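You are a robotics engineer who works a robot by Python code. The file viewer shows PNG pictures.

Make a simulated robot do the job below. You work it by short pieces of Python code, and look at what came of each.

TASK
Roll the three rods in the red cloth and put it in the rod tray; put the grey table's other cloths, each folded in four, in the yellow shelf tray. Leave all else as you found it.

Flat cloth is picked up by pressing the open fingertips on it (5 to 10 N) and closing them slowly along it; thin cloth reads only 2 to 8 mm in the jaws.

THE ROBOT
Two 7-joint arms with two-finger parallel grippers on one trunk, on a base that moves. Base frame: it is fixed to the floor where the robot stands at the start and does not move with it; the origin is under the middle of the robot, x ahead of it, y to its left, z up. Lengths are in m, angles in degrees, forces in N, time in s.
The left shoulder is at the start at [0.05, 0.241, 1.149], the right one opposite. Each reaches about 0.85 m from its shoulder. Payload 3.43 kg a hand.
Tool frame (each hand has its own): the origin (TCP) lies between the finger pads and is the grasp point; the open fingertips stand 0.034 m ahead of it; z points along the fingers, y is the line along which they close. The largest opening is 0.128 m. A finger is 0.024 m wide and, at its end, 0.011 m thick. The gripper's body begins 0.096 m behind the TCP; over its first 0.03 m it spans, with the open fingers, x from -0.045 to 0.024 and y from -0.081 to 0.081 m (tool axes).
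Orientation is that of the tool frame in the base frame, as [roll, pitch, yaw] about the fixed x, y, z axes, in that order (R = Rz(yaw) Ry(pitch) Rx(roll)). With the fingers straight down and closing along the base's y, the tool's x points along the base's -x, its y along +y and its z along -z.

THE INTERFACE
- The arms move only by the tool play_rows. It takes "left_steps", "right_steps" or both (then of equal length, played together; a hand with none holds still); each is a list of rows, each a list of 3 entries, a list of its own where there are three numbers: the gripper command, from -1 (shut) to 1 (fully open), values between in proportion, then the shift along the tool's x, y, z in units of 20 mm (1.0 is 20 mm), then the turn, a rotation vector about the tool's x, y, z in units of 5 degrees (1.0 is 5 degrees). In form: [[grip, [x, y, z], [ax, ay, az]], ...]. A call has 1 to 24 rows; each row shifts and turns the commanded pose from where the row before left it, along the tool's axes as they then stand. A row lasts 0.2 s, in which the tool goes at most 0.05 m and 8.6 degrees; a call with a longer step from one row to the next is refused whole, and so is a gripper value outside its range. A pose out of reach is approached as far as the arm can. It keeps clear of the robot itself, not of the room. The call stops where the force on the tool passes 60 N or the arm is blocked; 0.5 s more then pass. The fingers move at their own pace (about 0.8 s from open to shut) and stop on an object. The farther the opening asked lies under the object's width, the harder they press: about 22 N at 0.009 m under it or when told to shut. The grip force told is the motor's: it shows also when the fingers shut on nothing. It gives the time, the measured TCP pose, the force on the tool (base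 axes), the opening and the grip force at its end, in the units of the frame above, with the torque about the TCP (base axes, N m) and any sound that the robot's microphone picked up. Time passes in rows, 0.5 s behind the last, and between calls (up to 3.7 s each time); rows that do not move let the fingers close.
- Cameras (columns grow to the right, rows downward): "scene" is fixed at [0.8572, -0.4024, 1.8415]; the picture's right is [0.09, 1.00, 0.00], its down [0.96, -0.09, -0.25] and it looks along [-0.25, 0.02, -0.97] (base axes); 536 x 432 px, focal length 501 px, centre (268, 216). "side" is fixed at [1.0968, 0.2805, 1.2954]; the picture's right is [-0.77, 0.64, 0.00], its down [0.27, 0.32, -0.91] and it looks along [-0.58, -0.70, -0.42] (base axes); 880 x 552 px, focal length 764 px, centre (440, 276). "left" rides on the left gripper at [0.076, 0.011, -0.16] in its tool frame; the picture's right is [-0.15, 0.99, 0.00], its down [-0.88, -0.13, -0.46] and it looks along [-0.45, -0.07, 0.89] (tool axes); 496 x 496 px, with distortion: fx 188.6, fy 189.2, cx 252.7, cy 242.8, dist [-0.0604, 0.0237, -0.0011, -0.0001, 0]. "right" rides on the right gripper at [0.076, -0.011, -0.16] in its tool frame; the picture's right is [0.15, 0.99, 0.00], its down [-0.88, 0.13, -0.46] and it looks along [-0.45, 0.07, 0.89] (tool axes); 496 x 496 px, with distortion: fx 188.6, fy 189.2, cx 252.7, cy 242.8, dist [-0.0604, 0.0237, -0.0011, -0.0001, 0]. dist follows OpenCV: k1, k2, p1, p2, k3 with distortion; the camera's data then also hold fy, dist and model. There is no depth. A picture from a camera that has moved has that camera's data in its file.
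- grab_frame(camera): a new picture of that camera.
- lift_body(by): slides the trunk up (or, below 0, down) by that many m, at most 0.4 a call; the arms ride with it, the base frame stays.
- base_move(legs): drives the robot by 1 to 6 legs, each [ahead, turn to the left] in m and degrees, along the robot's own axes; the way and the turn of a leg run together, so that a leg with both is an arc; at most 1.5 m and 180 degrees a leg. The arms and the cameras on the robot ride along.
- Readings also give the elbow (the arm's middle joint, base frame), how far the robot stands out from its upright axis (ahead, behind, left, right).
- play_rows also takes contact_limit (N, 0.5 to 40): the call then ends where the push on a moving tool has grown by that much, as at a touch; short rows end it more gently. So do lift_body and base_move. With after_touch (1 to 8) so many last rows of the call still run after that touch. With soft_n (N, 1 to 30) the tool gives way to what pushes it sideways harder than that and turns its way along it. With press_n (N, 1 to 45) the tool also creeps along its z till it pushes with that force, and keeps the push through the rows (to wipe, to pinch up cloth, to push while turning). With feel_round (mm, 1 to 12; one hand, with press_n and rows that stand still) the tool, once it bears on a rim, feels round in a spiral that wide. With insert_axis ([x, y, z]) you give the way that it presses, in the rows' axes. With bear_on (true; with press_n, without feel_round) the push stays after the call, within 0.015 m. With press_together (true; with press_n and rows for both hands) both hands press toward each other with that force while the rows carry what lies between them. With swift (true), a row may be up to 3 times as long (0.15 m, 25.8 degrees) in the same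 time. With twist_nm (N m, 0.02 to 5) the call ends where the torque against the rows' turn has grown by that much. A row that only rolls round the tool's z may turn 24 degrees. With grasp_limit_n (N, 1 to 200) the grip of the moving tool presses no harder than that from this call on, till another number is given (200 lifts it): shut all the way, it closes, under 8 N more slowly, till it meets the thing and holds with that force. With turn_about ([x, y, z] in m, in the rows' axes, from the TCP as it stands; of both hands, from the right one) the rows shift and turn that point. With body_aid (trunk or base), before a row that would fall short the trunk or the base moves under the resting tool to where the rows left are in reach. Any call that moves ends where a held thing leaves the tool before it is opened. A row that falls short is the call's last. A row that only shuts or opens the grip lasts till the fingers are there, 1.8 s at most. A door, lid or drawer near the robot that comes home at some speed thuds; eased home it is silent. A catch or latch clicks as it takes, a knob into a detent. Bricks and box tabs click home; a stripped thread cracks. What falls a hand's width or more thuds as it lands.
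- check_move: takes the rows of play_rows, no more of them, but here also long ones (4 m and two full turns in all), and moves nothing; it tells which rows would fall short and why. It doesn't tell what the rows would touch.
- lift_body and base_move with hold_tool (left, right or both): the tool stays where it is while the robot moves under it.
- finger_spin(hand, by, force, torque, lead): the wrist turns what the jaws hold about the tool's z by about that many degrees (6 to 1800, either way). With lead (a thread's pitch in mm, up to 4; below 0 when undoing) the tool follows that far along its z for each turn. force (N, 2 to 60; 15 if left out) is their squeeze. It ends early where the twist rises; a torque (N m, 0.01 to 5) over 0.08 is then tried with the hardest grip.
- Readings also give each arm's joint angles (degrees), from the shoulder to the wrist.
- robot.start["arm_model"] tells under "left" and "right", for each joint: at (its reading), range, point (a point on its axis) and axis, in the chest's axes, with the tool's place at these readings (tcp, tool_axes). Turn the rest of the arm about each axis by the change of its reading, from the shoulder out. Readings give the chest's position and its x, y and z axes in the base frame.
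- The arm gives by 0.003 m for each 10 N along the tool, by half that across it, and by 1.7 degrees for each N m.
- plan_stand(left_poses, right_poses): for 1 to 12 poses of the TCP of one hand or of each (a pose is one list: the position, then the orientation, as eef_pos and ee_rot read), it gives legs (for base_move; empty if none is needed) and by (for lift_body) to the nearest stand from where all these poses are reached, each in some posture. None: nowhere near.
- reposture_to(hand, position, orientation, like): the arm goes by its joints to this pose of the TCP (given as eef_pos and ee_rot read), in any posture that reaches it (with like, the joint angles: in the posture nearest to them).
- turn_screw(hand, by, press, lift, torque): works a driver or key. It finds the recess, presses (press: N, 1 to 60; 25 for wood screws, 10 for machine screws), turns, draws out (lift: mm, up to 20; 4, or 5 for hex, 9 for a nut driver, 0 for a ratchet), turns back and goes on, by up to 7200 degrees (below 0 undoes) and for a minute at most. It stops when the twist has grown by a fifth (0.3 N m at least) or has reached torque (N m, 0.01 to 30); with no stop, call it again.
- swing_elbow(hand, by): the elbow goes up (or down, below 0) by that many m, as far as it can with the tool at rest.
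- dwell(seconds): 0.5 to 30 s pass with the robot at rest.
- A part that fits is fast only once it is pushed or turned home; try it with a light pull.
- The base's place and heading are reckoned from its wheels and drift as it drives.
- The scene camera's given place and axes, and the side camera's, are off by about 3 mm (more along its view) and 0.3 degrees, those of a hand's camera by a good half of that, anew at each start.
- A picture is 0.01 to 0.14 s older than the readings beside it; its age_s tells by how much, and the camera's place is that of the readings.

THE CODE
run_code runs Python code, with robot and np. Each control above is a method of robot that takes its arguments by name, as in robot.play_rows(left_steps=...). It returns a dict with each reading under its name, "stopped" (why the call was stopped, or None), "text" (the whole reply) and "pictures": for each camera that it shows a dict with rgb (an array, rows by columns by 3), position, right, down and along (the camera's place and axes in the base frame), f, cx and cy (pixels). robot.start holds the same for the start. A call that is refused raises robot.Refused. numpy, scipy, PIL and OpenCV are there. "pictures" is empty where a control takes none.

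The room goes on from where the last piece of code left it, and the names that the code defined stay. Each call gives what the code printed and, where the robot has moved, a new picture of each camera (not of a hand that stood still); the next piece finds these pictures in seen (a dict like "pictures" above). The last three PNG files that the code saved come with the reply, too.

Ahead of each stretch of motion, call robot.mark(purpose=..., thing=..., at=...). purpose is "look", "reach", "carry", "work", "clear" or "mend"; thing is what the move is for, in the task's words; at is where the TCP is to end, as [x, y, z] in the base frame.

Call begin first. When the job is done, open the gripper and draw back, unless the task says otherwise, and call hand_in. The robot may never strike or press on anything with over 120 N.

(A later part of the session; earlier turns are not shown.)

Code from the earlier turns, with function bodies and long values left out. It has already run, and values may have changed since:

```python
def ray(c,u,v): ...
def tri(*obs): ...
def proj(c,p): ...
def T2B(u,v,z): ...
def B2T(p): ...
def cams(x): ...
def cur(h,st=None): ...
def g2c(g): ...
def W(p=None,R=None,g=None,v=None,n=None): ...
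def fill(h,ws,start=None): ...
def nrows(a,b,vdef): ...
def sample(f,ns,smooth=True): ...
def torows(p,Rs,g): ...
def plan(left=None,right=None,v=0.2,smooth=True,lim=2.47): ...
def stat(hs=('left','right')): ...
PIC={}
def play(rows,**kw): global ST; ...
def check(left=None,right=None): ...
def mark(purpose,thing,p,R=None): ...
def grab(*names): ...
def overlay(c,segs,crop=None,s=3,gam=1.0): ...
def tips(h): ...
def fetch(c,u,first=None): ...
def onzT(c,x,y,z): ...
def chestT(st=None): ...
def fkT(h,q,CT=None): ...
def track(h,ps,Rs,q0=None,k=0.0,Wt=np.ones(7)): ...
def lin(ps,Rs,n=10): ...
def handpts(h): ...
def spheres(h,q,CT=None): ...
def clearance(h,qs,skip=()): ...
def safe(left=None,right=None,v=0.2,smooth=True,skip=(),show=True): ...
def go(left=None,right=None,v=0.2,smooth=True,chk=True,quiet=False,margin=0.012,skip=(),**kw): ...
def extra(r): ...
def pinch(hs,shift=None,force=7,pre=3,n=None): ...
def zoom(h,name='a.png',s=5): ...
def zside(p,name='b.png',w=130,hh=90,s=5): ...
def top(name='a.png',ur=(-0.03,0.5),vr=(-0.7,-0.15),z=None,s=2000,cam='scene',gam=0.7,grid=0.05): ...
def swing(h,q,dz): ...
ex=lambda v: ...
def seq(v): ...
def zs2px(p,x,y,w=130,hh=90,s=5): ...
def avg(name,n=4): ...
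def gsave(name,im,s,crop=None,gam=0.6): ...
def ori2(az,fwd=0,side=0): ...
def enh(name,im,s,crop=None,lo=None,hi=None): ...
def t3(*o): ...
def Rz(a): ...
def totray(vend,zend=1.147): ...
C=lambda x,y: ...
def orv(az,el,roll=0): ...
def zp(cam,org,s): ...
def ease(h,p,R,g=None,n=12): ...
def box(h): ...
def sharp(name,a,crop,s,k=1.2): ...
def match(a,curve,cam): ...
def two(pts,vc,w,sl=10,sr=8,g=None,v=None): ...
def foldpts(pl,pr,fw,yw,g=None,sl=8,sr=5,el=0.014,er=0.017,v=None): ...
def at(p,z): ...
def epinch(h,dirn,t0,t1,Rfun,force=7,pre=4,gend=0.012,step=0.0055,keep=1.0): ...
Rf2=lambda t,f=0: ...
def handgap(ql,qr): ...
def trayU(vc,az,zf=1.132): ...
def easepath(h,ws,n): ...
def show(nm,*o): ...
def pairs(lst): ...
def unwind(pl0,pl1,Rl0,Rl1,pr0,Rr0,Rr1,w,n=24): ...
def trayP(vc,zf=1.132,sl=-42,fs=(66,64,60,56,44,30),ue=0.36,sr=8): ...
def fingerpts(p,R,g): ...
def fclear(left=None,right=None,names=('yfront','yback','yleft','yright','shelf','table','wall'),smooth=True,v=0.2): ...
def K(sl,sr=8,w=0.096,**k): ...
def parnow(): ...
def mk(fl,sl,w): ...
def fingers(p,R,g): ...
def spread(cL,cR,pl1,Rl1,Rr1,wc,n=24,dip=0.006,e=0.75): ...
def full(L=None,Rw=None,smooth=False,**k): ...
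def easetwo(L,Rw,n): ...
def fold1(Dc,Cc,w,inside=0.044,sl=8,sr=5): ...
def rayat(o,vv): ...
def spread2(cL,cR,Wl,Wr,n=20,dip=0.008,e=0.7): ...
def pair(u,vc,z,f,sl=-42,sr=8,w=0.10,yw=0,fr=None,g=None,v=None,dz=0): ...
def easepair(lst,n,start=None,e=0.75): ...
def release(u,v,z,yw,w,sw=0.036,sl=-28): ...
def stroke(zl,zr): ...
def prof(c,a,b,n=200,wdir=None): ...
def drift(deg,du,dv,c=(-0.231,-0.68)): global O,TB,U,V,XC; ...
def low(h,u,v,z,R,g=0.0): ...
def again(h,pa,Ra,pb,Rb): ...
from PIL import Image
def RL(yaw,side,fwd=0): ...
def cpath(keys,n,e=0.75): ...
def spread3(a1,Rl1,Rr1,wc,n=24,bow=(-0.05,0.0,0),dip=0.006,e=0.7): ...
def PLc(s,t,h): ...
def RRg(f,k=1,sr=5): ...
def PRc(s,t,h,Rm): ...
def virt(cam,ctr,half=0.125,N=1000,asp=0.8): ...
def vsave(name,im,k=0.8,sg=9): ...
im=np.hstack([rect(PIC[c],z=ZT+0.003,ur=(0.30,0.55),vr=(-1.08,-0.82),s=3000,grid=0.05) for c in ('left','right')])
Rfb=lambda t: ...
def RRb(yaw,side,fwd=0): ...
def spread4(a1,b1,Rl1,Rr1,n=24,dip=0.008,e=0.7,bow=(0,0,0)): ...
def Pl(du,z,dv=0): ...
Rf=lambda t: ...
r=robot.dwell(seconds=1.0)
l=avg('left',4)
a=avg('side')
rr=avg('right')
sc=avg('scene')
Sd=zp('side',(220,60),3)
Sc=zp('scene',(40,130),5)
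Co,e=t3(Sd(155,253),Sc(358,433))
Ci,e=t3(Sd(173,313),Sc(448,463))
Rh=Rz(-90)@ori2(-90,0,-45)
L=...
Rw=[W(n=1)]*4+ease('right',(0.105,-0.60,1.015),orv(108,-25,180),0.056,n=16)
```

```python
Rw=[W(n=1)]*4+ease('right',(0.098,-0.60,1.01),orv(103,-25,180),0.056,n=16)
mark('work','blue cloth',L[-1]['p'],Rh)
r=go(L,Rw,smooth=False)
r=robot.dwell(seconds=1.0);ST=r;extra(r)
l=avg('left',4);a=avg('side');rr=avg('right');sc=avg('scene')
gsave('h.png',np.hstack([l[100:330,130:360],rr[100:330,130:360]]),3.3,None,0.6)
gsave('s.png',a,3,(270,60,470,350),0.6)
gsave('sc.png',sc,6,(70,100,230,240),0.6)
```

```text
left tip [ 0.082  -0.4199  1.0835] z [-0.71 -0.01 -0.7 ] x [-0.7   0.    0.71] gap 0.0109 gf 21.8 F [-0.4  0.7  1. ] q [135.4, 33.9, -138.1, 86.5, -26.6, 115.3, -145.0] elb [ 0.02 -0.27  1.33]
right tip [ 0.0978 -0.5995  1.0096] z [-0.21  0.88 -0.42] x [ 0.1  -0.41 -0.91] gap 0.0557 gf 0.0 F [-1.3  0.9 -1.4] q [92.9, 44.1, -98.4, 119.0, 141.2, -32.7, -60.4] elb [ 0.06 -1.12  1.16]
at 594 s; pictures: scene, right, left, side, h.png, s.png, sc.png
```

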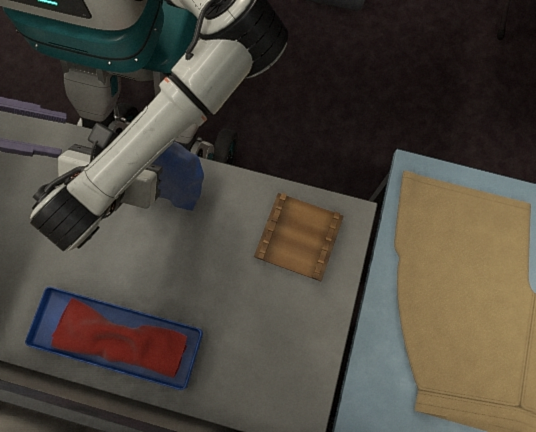

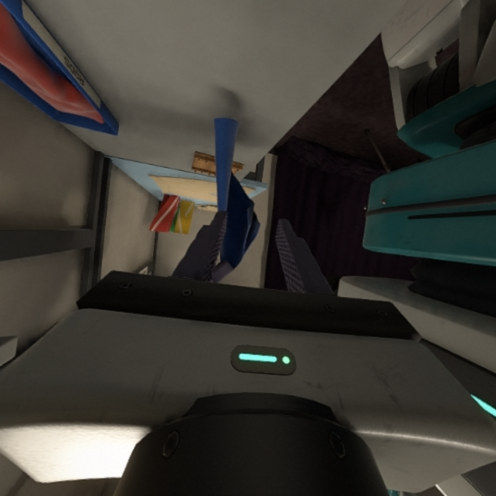

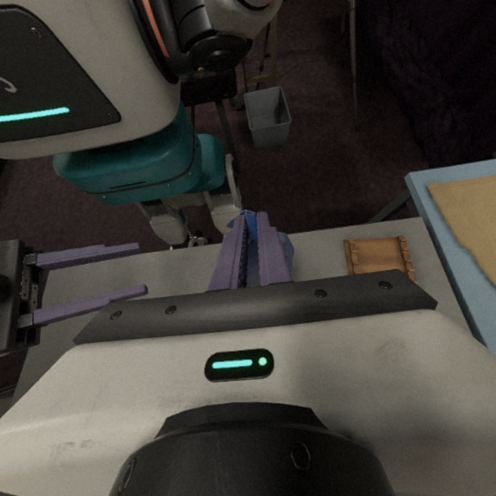

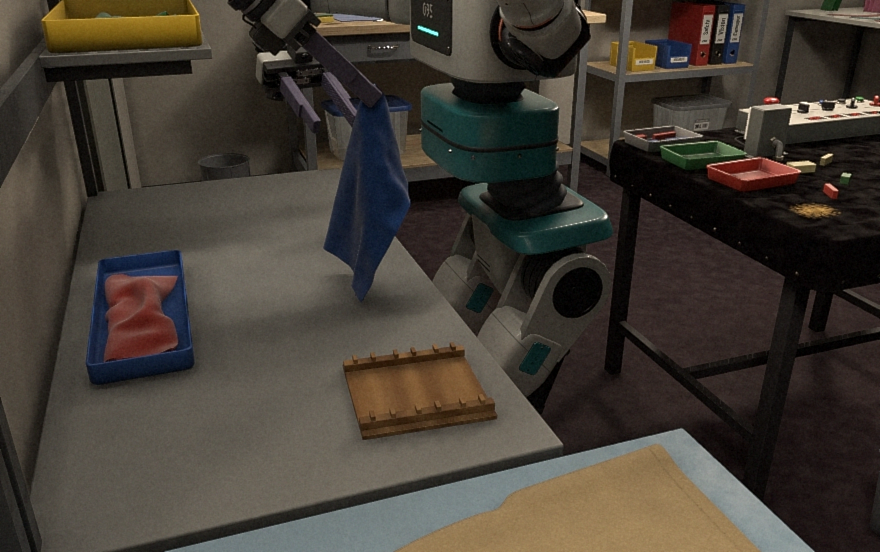

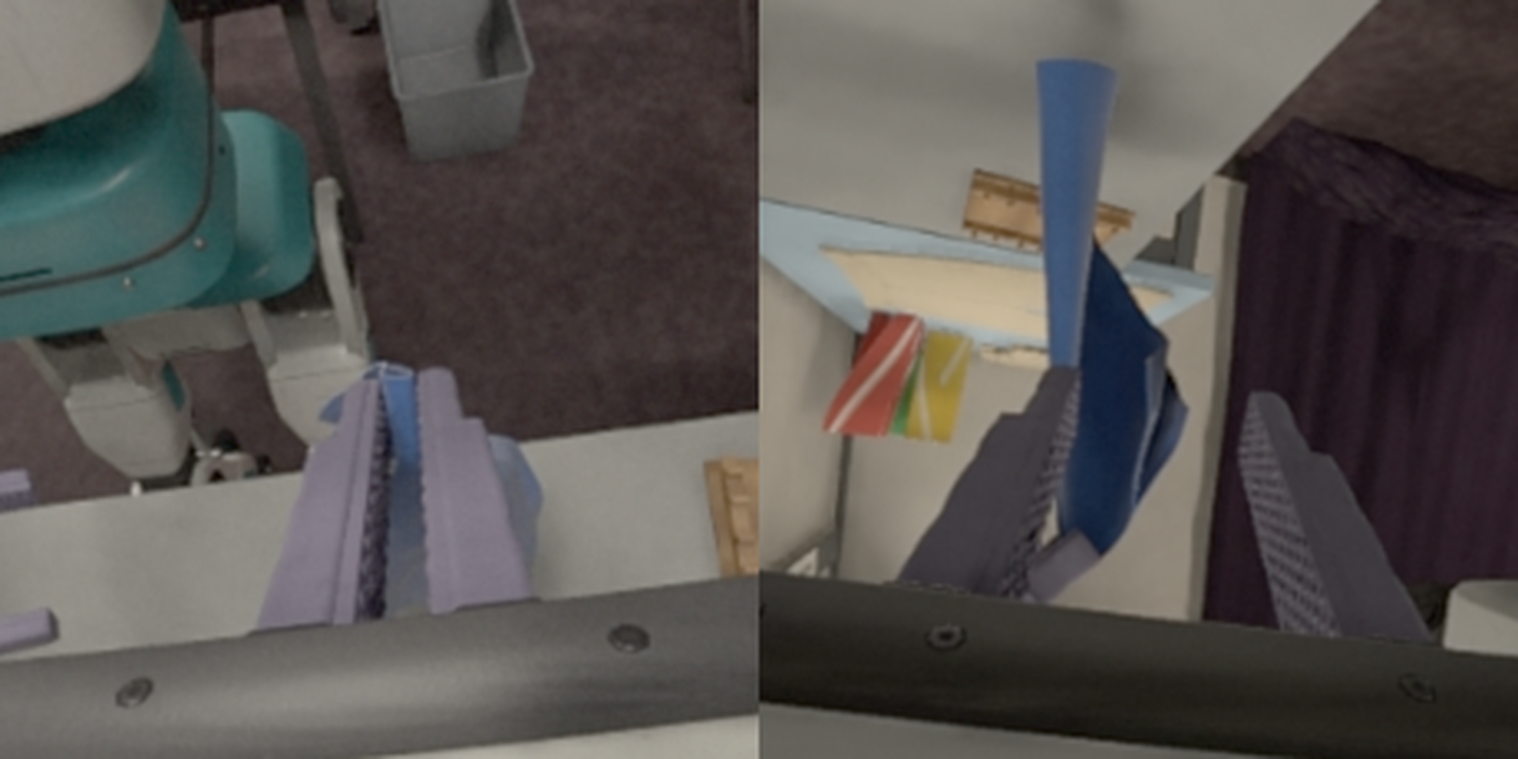

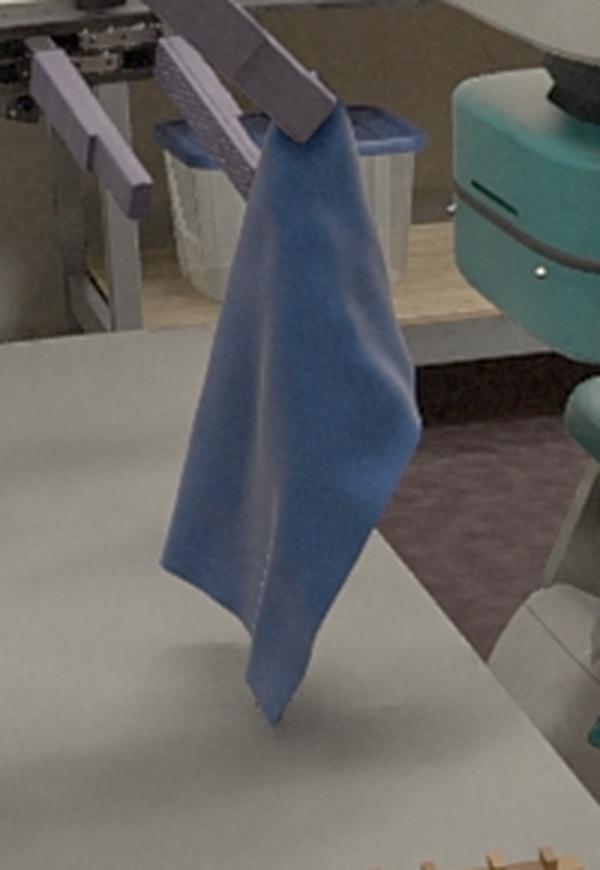

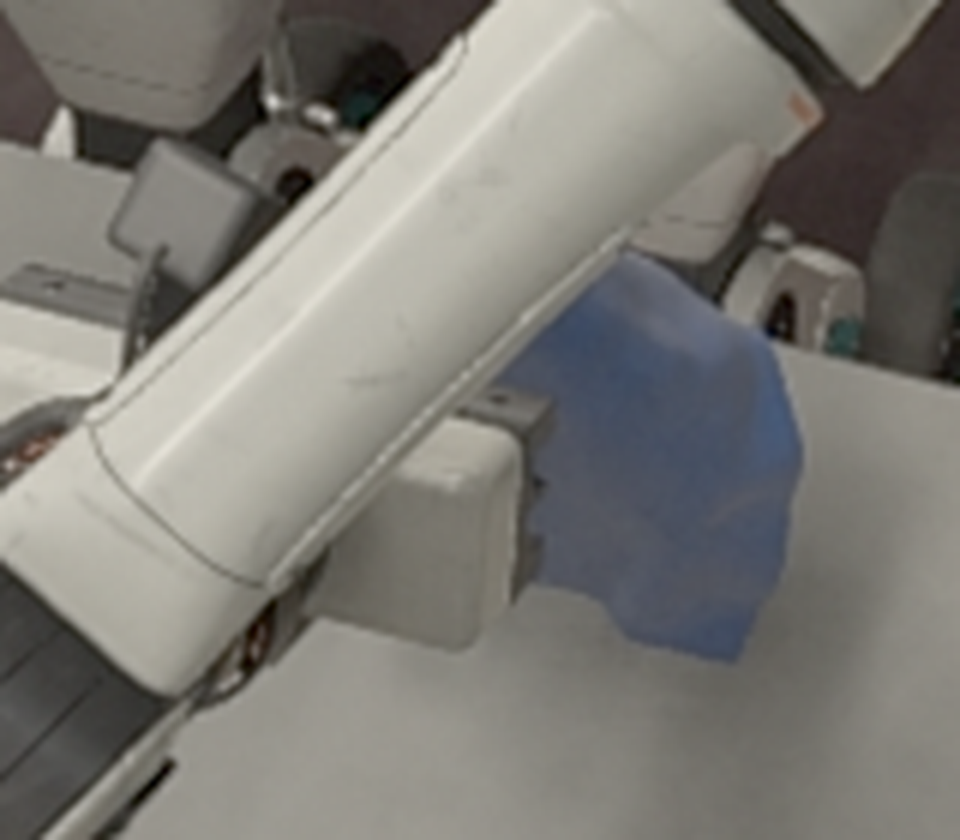

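```python
l=avg('left',12);rr=avg('right',14)
gsave('l.png',l,14,(210,195,270,255),0.55)
gsave('r.png',rr*1.6,9,(195,155,295,280),0.5)
```

```text
at 594 s; pictures: l.png, r.png
```

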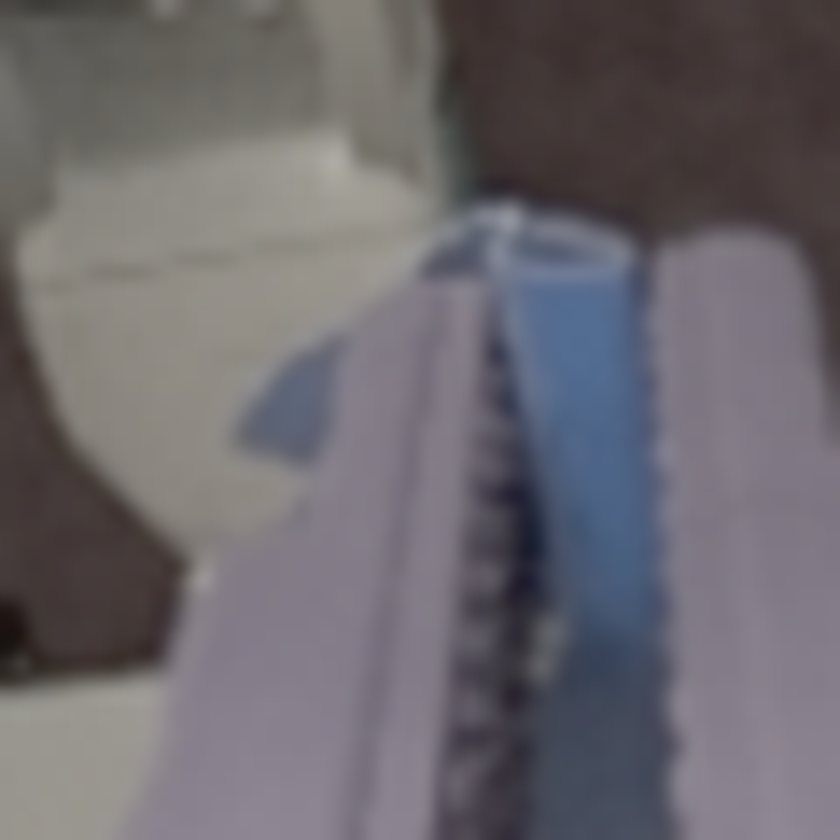

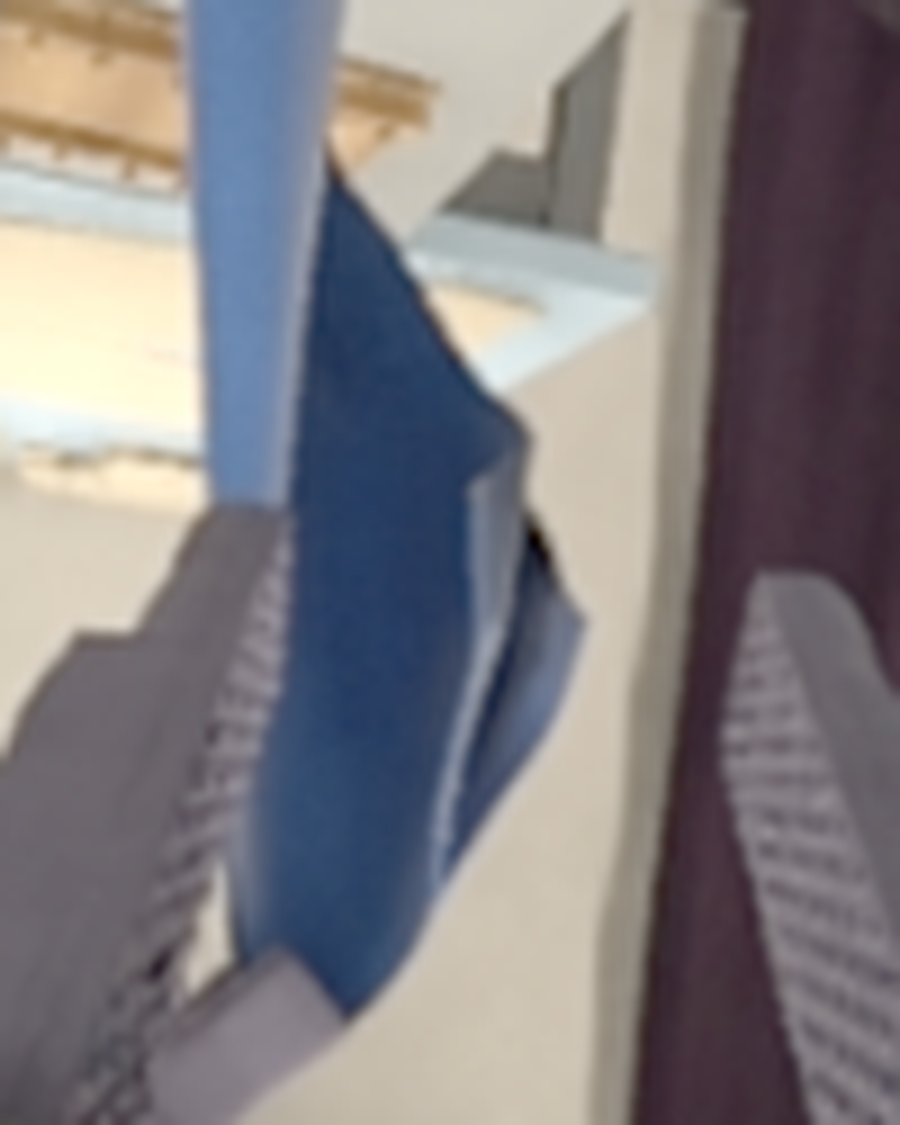

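```python
Lf=zp('left',(210,195),14);Rc=zp('right',(195,155),9)
pr,Rr_=cur('right');pl,Rl=cur('left')
Co,e=t3(Lf(230,442),Rc(587,620));print('outer',Co,e,'tool',Rr_.T@(Co-pr),'from hold',np.linalg.norm(Co-(pl+Rl@np.array([0.012,0,-0.008]))))
o,d=ray(PIC['right'],*Rc(472,485)[1:])
for s in np.arange(0.26,0.36,0.015):
    P=B2T(o+d/np.linalg.norm(d)*s);q=proj(PIC['left'],T2B(*P)[None])[0];print(round(s,3),P,'tool',(Rr_.T@(P-pr)).round(3),'hold dist',np.linalg.norm(P-(pl+Rl@np.array([0.012,0,-0.008]))).round(3),'L px',((q-[210,195])*14).round())
print('spine foot',t3(('right',226,119),zp('side',(270,60),3)(162,565)))
PR1={k:dict(PIC[k]) for k in PIC};obs_in=(PR1['right'],*Rc(472,485)[1:]);obs_out=(PR1['right'],*Rc(587,620)[1:])
```

```text
outer [ 0.0424 -0.4679  0.9961] 0.0008 tool [-0.0473  0.024   0.1336] from hold 0.11799272657765182
0.26 [ 0.0921 -0.5508  0.9849] tool [ 0.002 -0.006  0.055] hold dist 0.173 L px [-419.  979.]
0.275 [ 0.0885 -0.5364  0.9828] tool [-0.003 -0.005  0.069] hold dist 0.164 L px [-293.  938.]
0.29 [ 0.0848 -0.522   0.9806] tool [-0.007 -0.005  0.084] hold dist 0.155 L px [-167.  897.]
0.305 [ 0.0812 -0.5076  0.9785] tool [-0.011 -0.005  0.098] hold dist 0.148 L px [-43. 856.]
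0.32 [ 0.0775 -0.4932  0.9764] tool [-0.016 -0.004  0.112] hold dist 0.141 L px [ 80. 815.]
0.335 [ 0.0739 -0.4788  0.9742] tool [-0.02  -0.004  0.127] hold dist 0.137 L px [202. 775.]
0.35 [ 0.0702 -0.4644  0.9721] tool [-0.024 -0.004  0.141] hold dist 0.133 L px [322. 736.]
spine foot (array([ 0.1408, -0.5019,  0.8437]), np.float64(0.0084))
at 594 s; pictures: none, as the robot has not moved
```

```python
Ci=np.array([0.0713,-0.469,0.973]);Rg=orv(103,-25,180)
co=Rg.T@Co;ci=Rg.T@Ci;print(co-ci)
pin=Rg@np.array([co[0]-0.004,(co[1]+ci[1])/2,max(co[2],ci[2])+0.02]);print(pin)
Rw=ease('right',pin-0.045*Rg[:,2],Rg,0.056,n=9)
full([W(n=1)]*10,Rw+[W(pin,n=1)])
mark('reach','blue cloth',pin,Rg)
r=go(None,Rw,smooth=False)
l=avg('left',10);rr=avg('right',14)
gsave('l.png',l,7,(150,180,280,310),0.55)
gsave('r.png',rr*1.6,7,(185,150,315,290),0.5)
```

```text
[-0.0241  0.0279 -0.0029]
[ 0.051  -0.4429  0.99  ]
left 10 rows; end q [ 135.   34. -137.   87.  -27.  115. -144.] elbow [ 0.02 -0.27  1.32] {}
right 10 rows; end q [  99.   13. -108.  112.  127.   -9.  -36.] elbow [ 0.12 -0.97  1.19] {'shelf': (0.058, 0, 'hand')}
10 rows: every row is in reach
handgap 0.096
right tip [ 0.0601 -0.4829  1.0087] z [-0.21  0.88 -0.42] x [ 0.1  -0.41 -0.91] gap 0.0557 gf 0.2 F [-1.2 -1.  -1. ] q [100.5, 21.0, -106.0, 116.0, 135.2, -13.5, -44.9] elb [ 0.11 -1.01  1.2 ]
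at 596 s; pictures: scene, right, side, l.png, r.png
```

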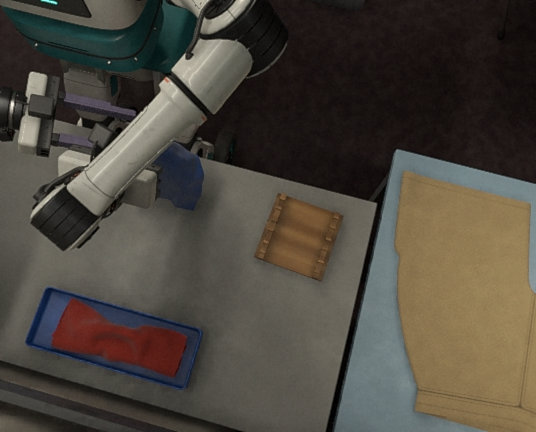

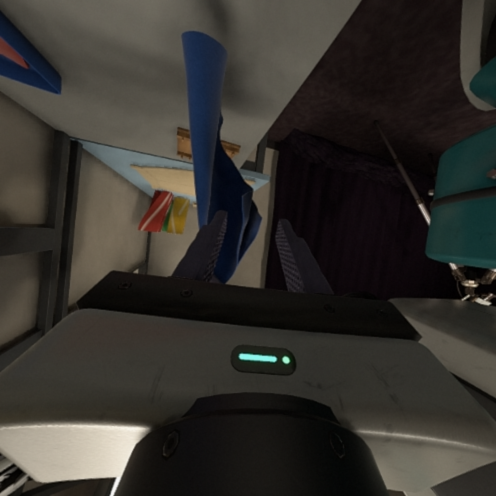

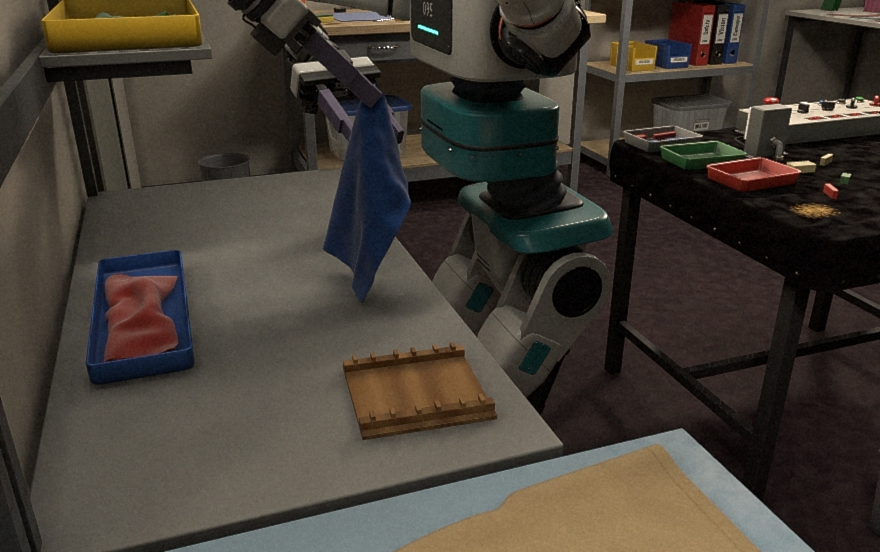

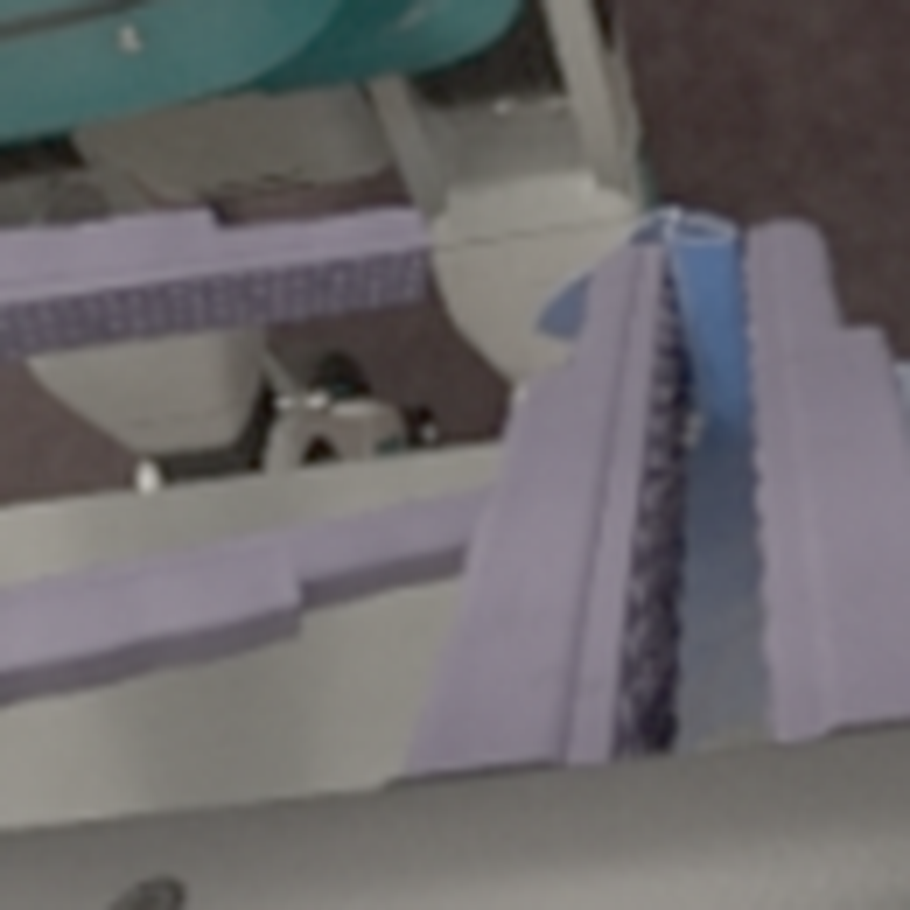

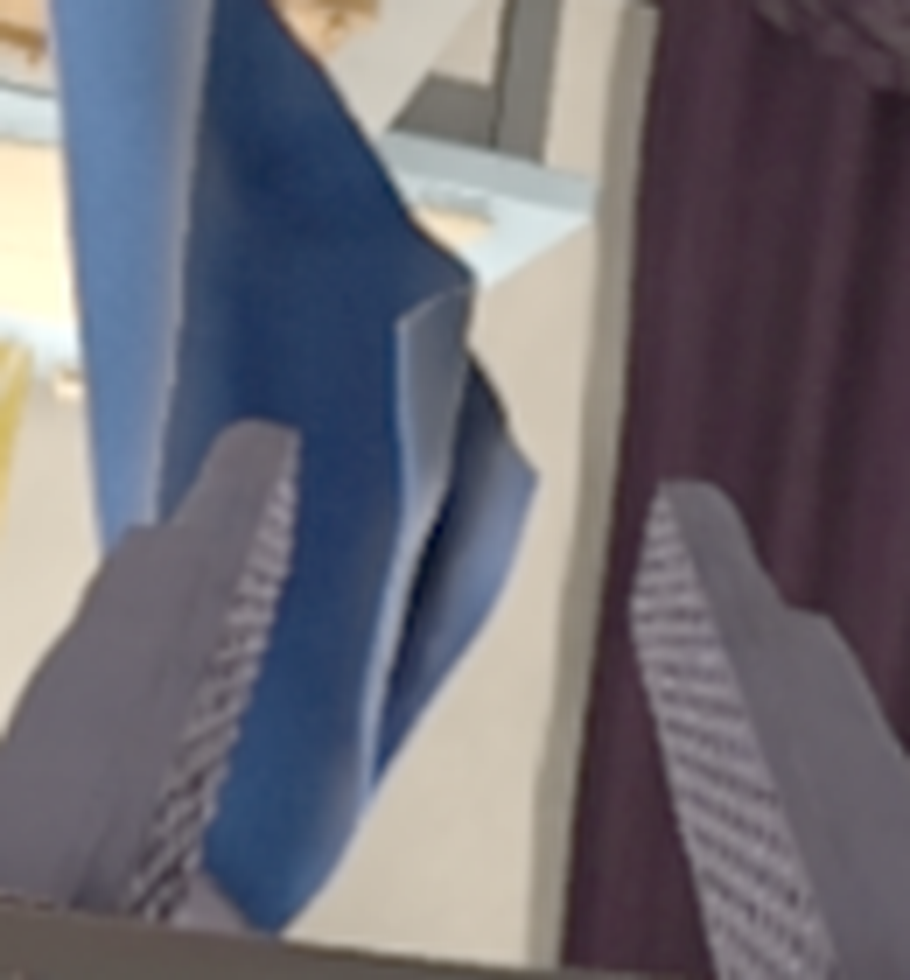

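```python
Rc=zp('right',(185,150),7);Lf=zp('left',(150,180),7)
pr,Rr_=cur('right')
p_,e=tri(obs_in,(PIC['right'],*Rc(398,321)[1:]));Ci=B2T(p_);print('inner',Ci,e,Rr_.T@(Ci-pr))
p_,e=tri(obs_out,(PIC['right'],*Rc(541,473)[1:]));print('outer by parallax',B2T(p_),e,Rr_.T@(B2T(p_)-pr))
Co,e=t3(Lf(535,327),Rc(541,473));print('outer',Co,e,Rr_.T@(Co-pr))
p_,e=tri((PR1['right'],195+528/9,155+435/9),(PIC['right'],*Rc(472,280)[1:]));print('inner bend',B2T(p_),e,Rr_.T@(B2T(p_)-pr))
Image.fromarray(overlay(PIC['right'],fingers(pr+0.046*Rr_[:,2],Rr_,0.056)+fingers(pr+0.046*Rr_[:,2],Rr_,0.002),(185,150,315,290),7,0.4)).save('o.png')
```

```text
inner [ 0.0653 -0.4418  0.9692] 0.0008812305556027206 [ 0.0194 -0.0144  0.0518]
outer by parallax [ 0.04   -0.4583  0.995 ] 3.8421030494293705e-05 [0.0004 0.014  0.0316]
outer [ 0.0427 -0.4679  0.9964] 0.0007 [0.0034 0.0136 0.022 ]
inner bend [ 0.0395 -0.3921  0.9468] 0.0001728311580168785 [ 0.0168 -0.0006  0.1105]
at 596 s; pictures: o.png
```

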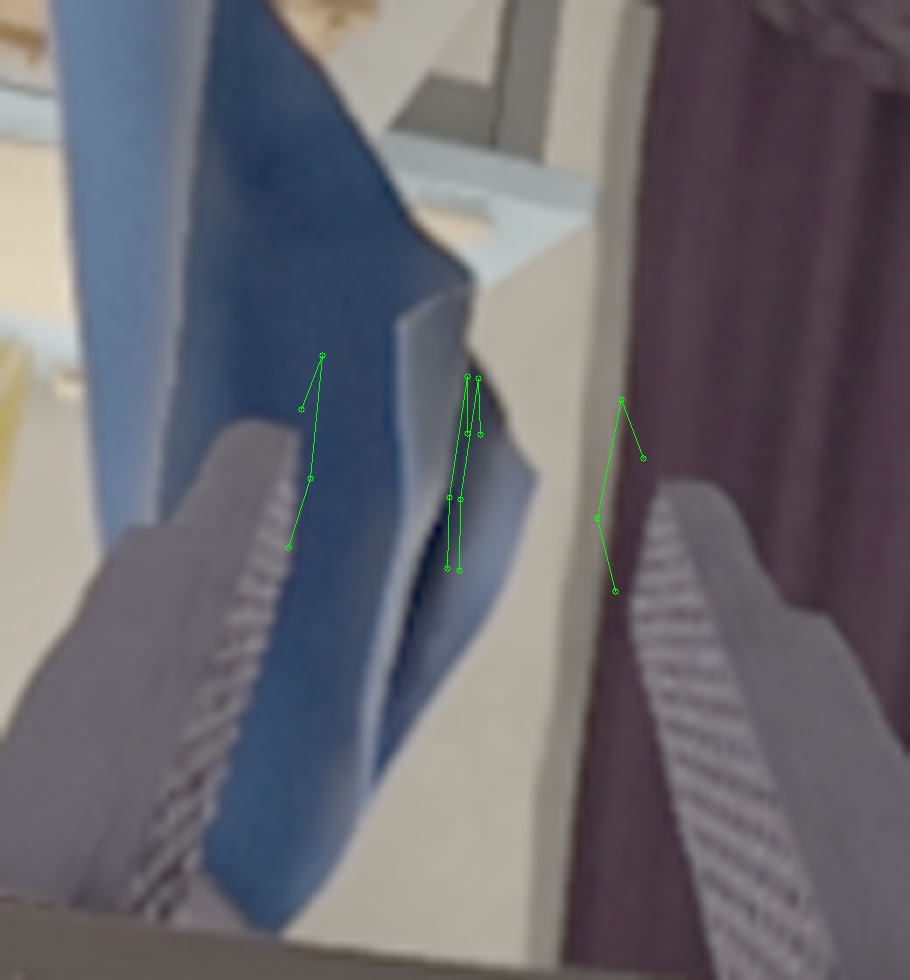

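```python
obs_in2=(dict(PIC['right']),*Rc(398,321)[1:])
pin=pr+Rr_@np.array([-0.001,-0.001,0.052])
Rw=ease('right',pin,Rr_,0.05,n=6)
r=go(None,Rw,smooth=False)
l=avg('left',10);rr=avg('right',16)
gsave('l.png',l,7,(150,180,280,310),0.55)
gsave('r.png',rr*1.6,7,(185,150,315,290),0.5)
```

```text
right tip [ 0.0503 -0.436   0.9878] z [-0.2   0.88 -0.42] x [ 0.09 -0.41 -0.91] gap 0.0498 gf 0.1 F [-0.4 -1.4 -0.5] q [100.8, 10.6, -109.5, 111.1, 133.2, -6.6, -41.0] elb [ 0.12 -0.96  1.2 ]
at 598 s; pictures: scene, right, side, l.png, r.png
```

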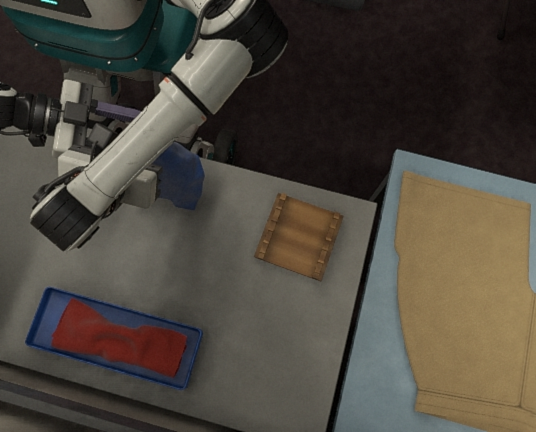

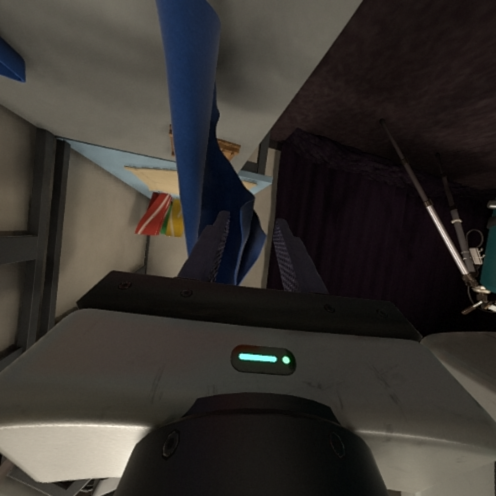

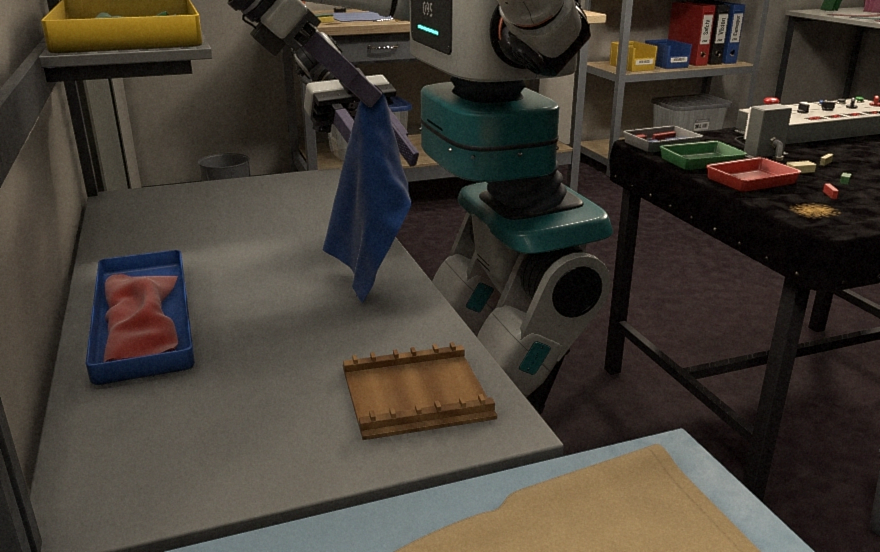

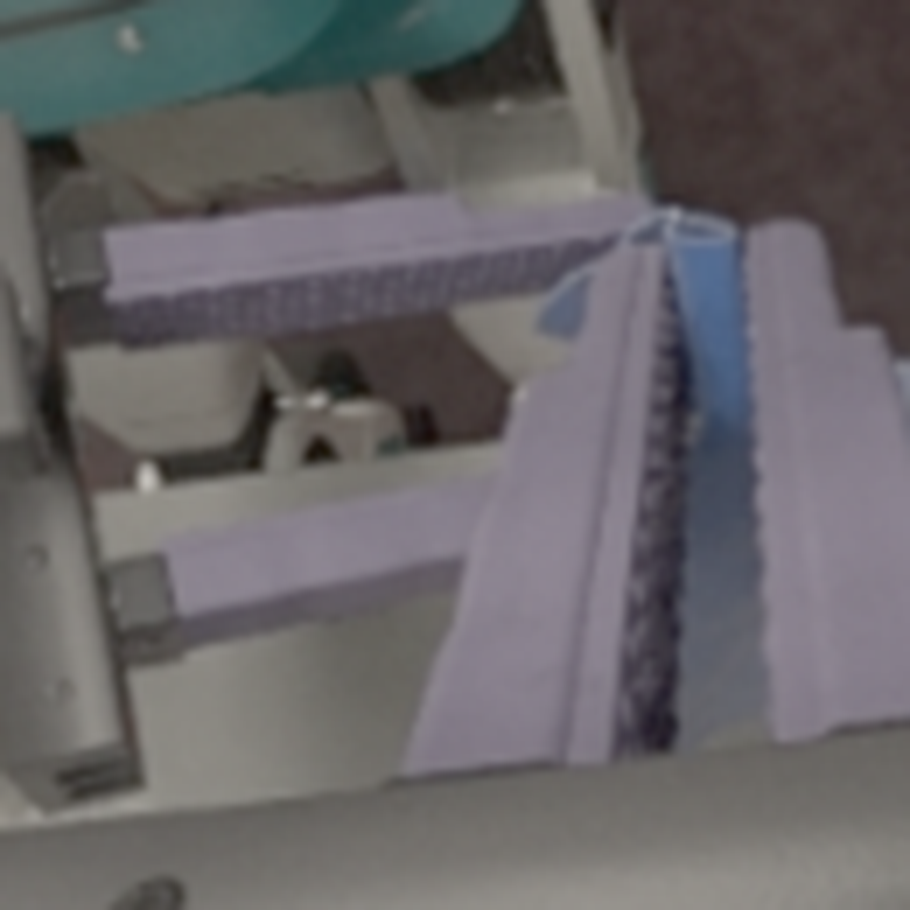

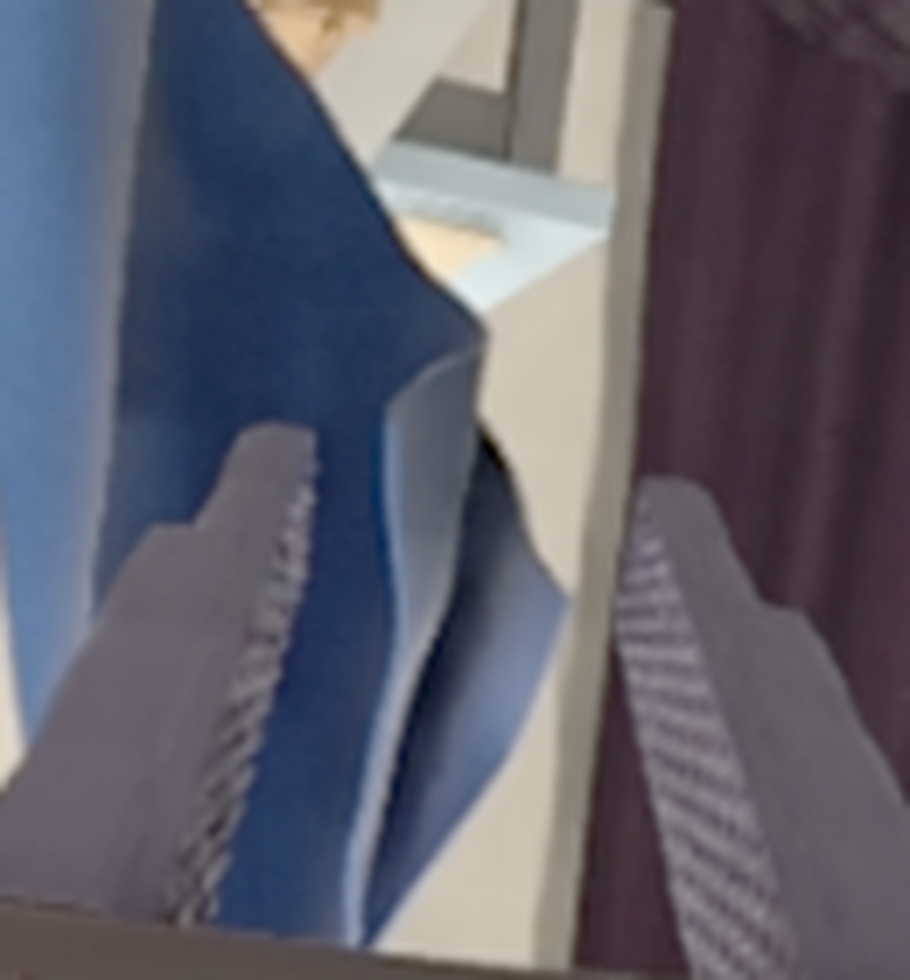

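```python
stat()
```

```text
left tip [ 0.0821 -0.4204  1.0834] z [-0.71 -0.01 -0.7 ] x [-0.7  -0.    0.71] gap 0.0109 gf 21.6 F [-0.1  0.7  0.2] q [135.2, 33.8, -138.1, 86.7, -26.7, 115.0, -144.9] elb [ 0.02 -0.27  1.33]
right tip [ 0.0503 -0.436   0.9878] z [-0.2   0.88 -0.42] x [ 0.09 -0.41 -0.91] gap 0.0498 gf 0.1 F [-0.4 -1.4 -0.5] q [100.8, 10.6, -109.5, 111.1, 133.2, -6.6, -41.0] elb [ 0.12 -0.96  1.2 ]
at 598 s; pictures: none, as the robot has not moved
```

```python
p,res=tri(obs_in,obs_in2,(PIC['right'],*Rc(387,410)[1:]))
pr,Rr=cur('right');print(p,res,Rr.T@(p-pr))
from PIL import Image
im=Image.fromarray(PIC['right']['rgb']);im.crop((185,150,185+140,150+140)).resize((980,980),Image.BICUBIC).save('a.png')
Image.fromarray(PIC['right']['rgb']).resize((992,992),Image.BICUBIC).save('b.png')
Image.fromarray(PIC['left']['rgb']).resize((992,992),Image.BICUBIC).save('c.png')
```

```text
[ 0.4642 -0.6047  0.9737] 0.00190618600706659 [ 0.1212 -0.3665 -0.2257]
Traceback (most recent call last):
  File "code292", line 4, in <module>
    im=Image.fromarray(PIC['right']['rgb']);im.crop((185,150,185+140,150+140)).resize((980,980),Image.BICUBIC).save('a.png')
TypeError: Cannot handle this data type: (1, 1, 3), <f4
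at 598 s; pictures: none, as the robot has not moved
```

```python
pT=B2T(p);print(pT,res,Rr.T@(pT-pr))
for a,b in [(obs_in,obs_in2),(obs_in,(PIC['right'],*Rc(387,410)[1:])),(obs_in2,(PIC['right'],*Rc(387,410)[1:]))]:
    q,r_=tri(a,b);q=B2T(q);print(q,round(r_,4),Rr.T@(q-pr))
def U8(c): 
    a=np.asarray(c['rgb']);return np.clip(a,0,255).astype(np.uint8)
print(PIC['right']['rgb'].max())
im=Image.fromarray(U8(PIC['right']));im.crop((185,150,185+140,150+140)).resize((980,980),Image.BICUBIC).save('a.png')
Image.fromarray(U8(PIC['right'])).resize((992,992),Image.BICUBIC).save('b.png')
Image.fromarray(U8(PIC['left'])).resize((992,992),Image.BICUBIC).save('c.png')
```

```text
[ 0.0702 -0.4623  0.9737] 0.00190618600706659 [ 0.0256 -0.0136 -0.0213]
[ 0.0653 -0.4418  0.9692] 0.0009 [ 0.0207 -0.0133 -0.0003]
[ 0.0749 -0.4832  0.9765] 0.0016 [ 0.032  -0.0136 -0.0419]
[ 0.0737 -0.4778  0.9774] 0.0001 [ 0.0289 -0.0136 -0.0373]
247.5
at 598 s; pictures: a.png, b.png, c.png
```

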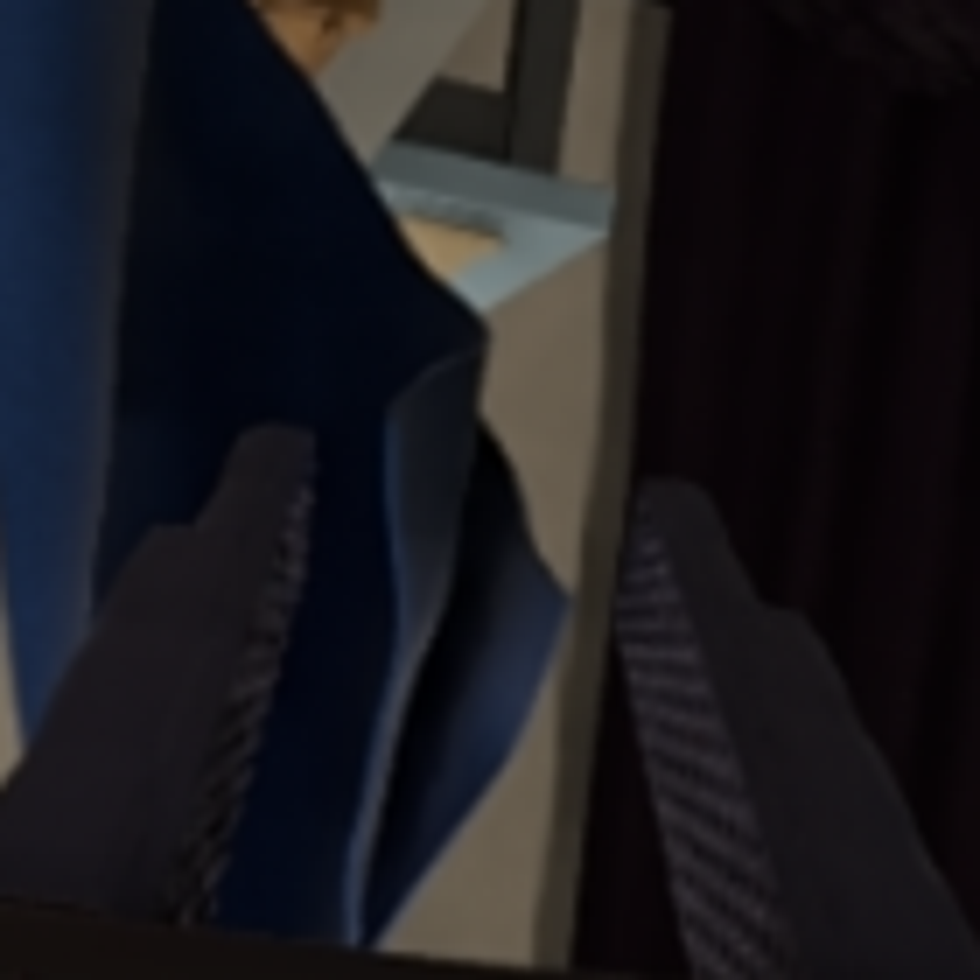

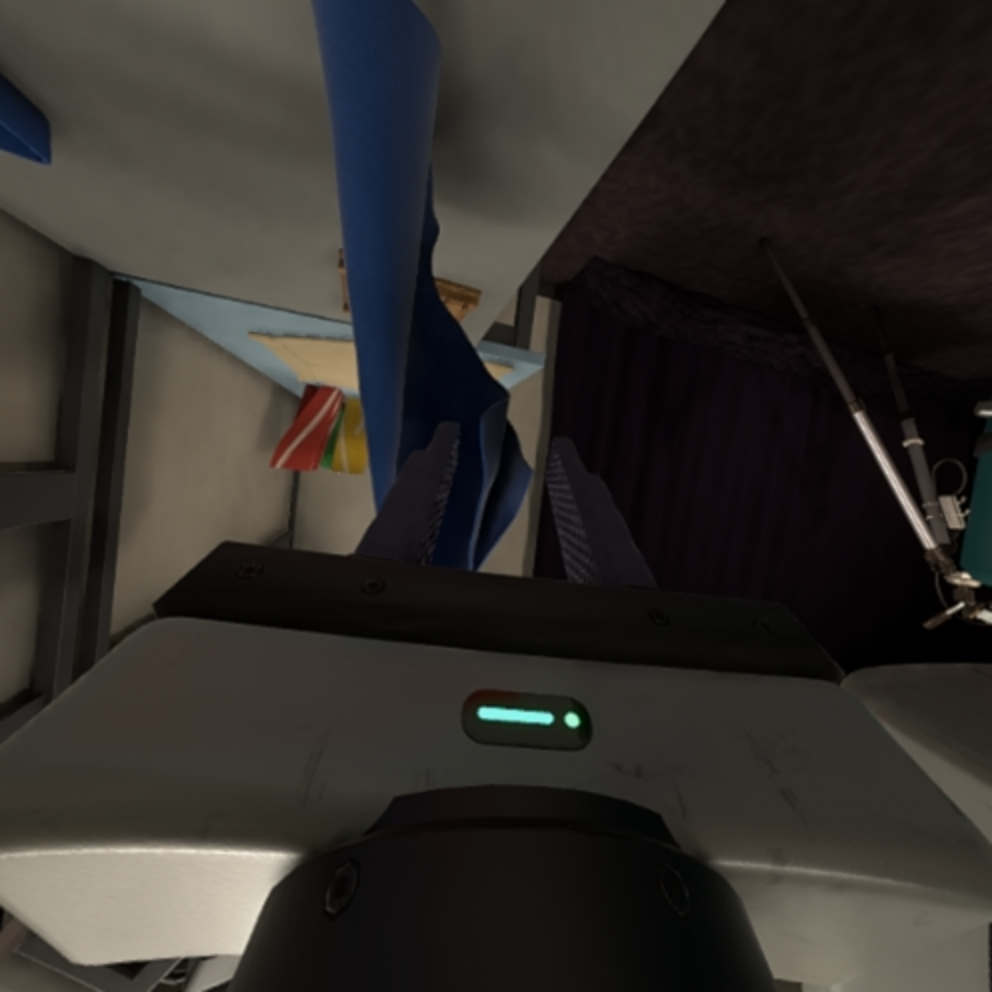

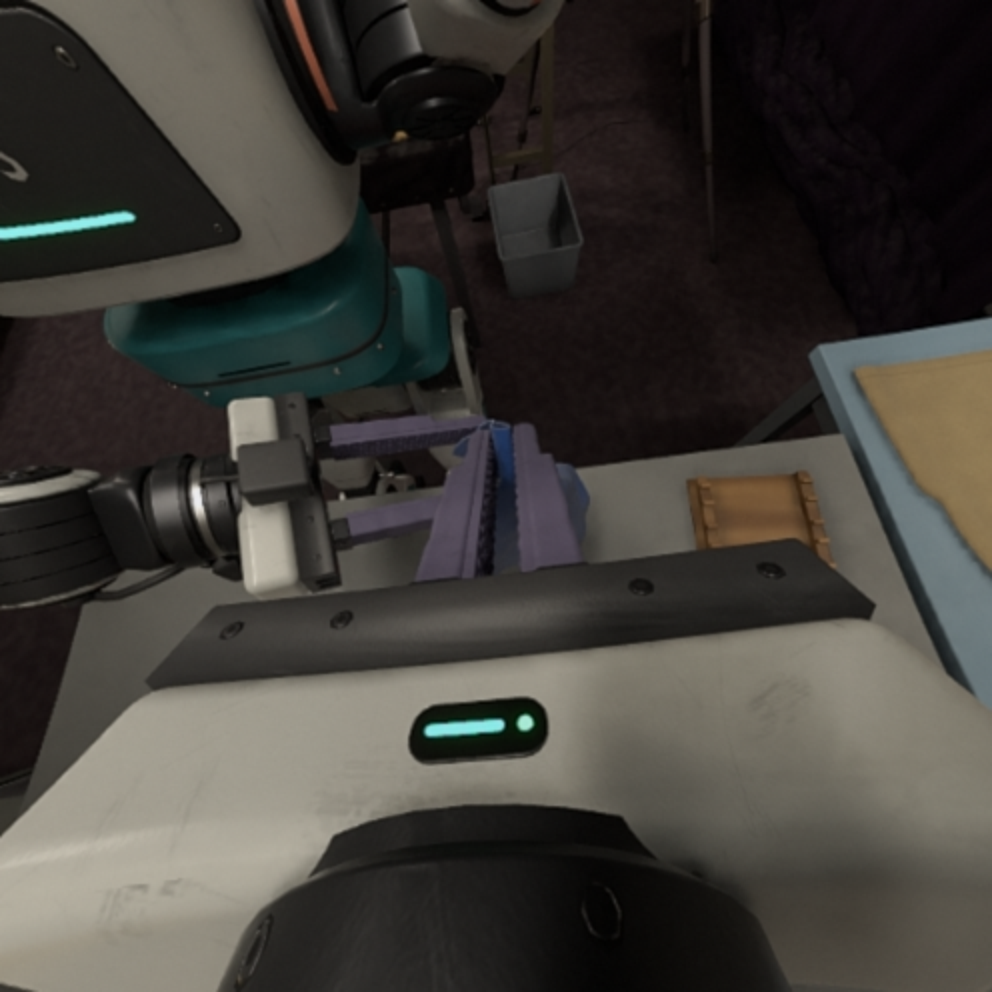

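```python
avg('side',6);avg('scene',6)
pr,Rr=cur('right');pl,Rl=cur('left')
segs=fingers(pr,Rr,0.05)+fingers(pl,Rl,0.011)
for nm,s in (('side',8),('scene',10)):
    c=PIC[nm];q=proj(c,np.array([T2B(*pr)]))[0];print(nm,q)
    x0,y0=int(q[0])-55,int(q[1])-60
    im=overlay(c,segs,(x0,y0,x0+110,y0+100),s,0.7);Image.fromarray(im).save(nm+'_z.png');print(x0,y0)
```

```text
side [395.6295 161.1467]
340 101
scene [160.4546 139.3912]
105 79
at 598 s; pictures: side_z.png, scene_z.png
```

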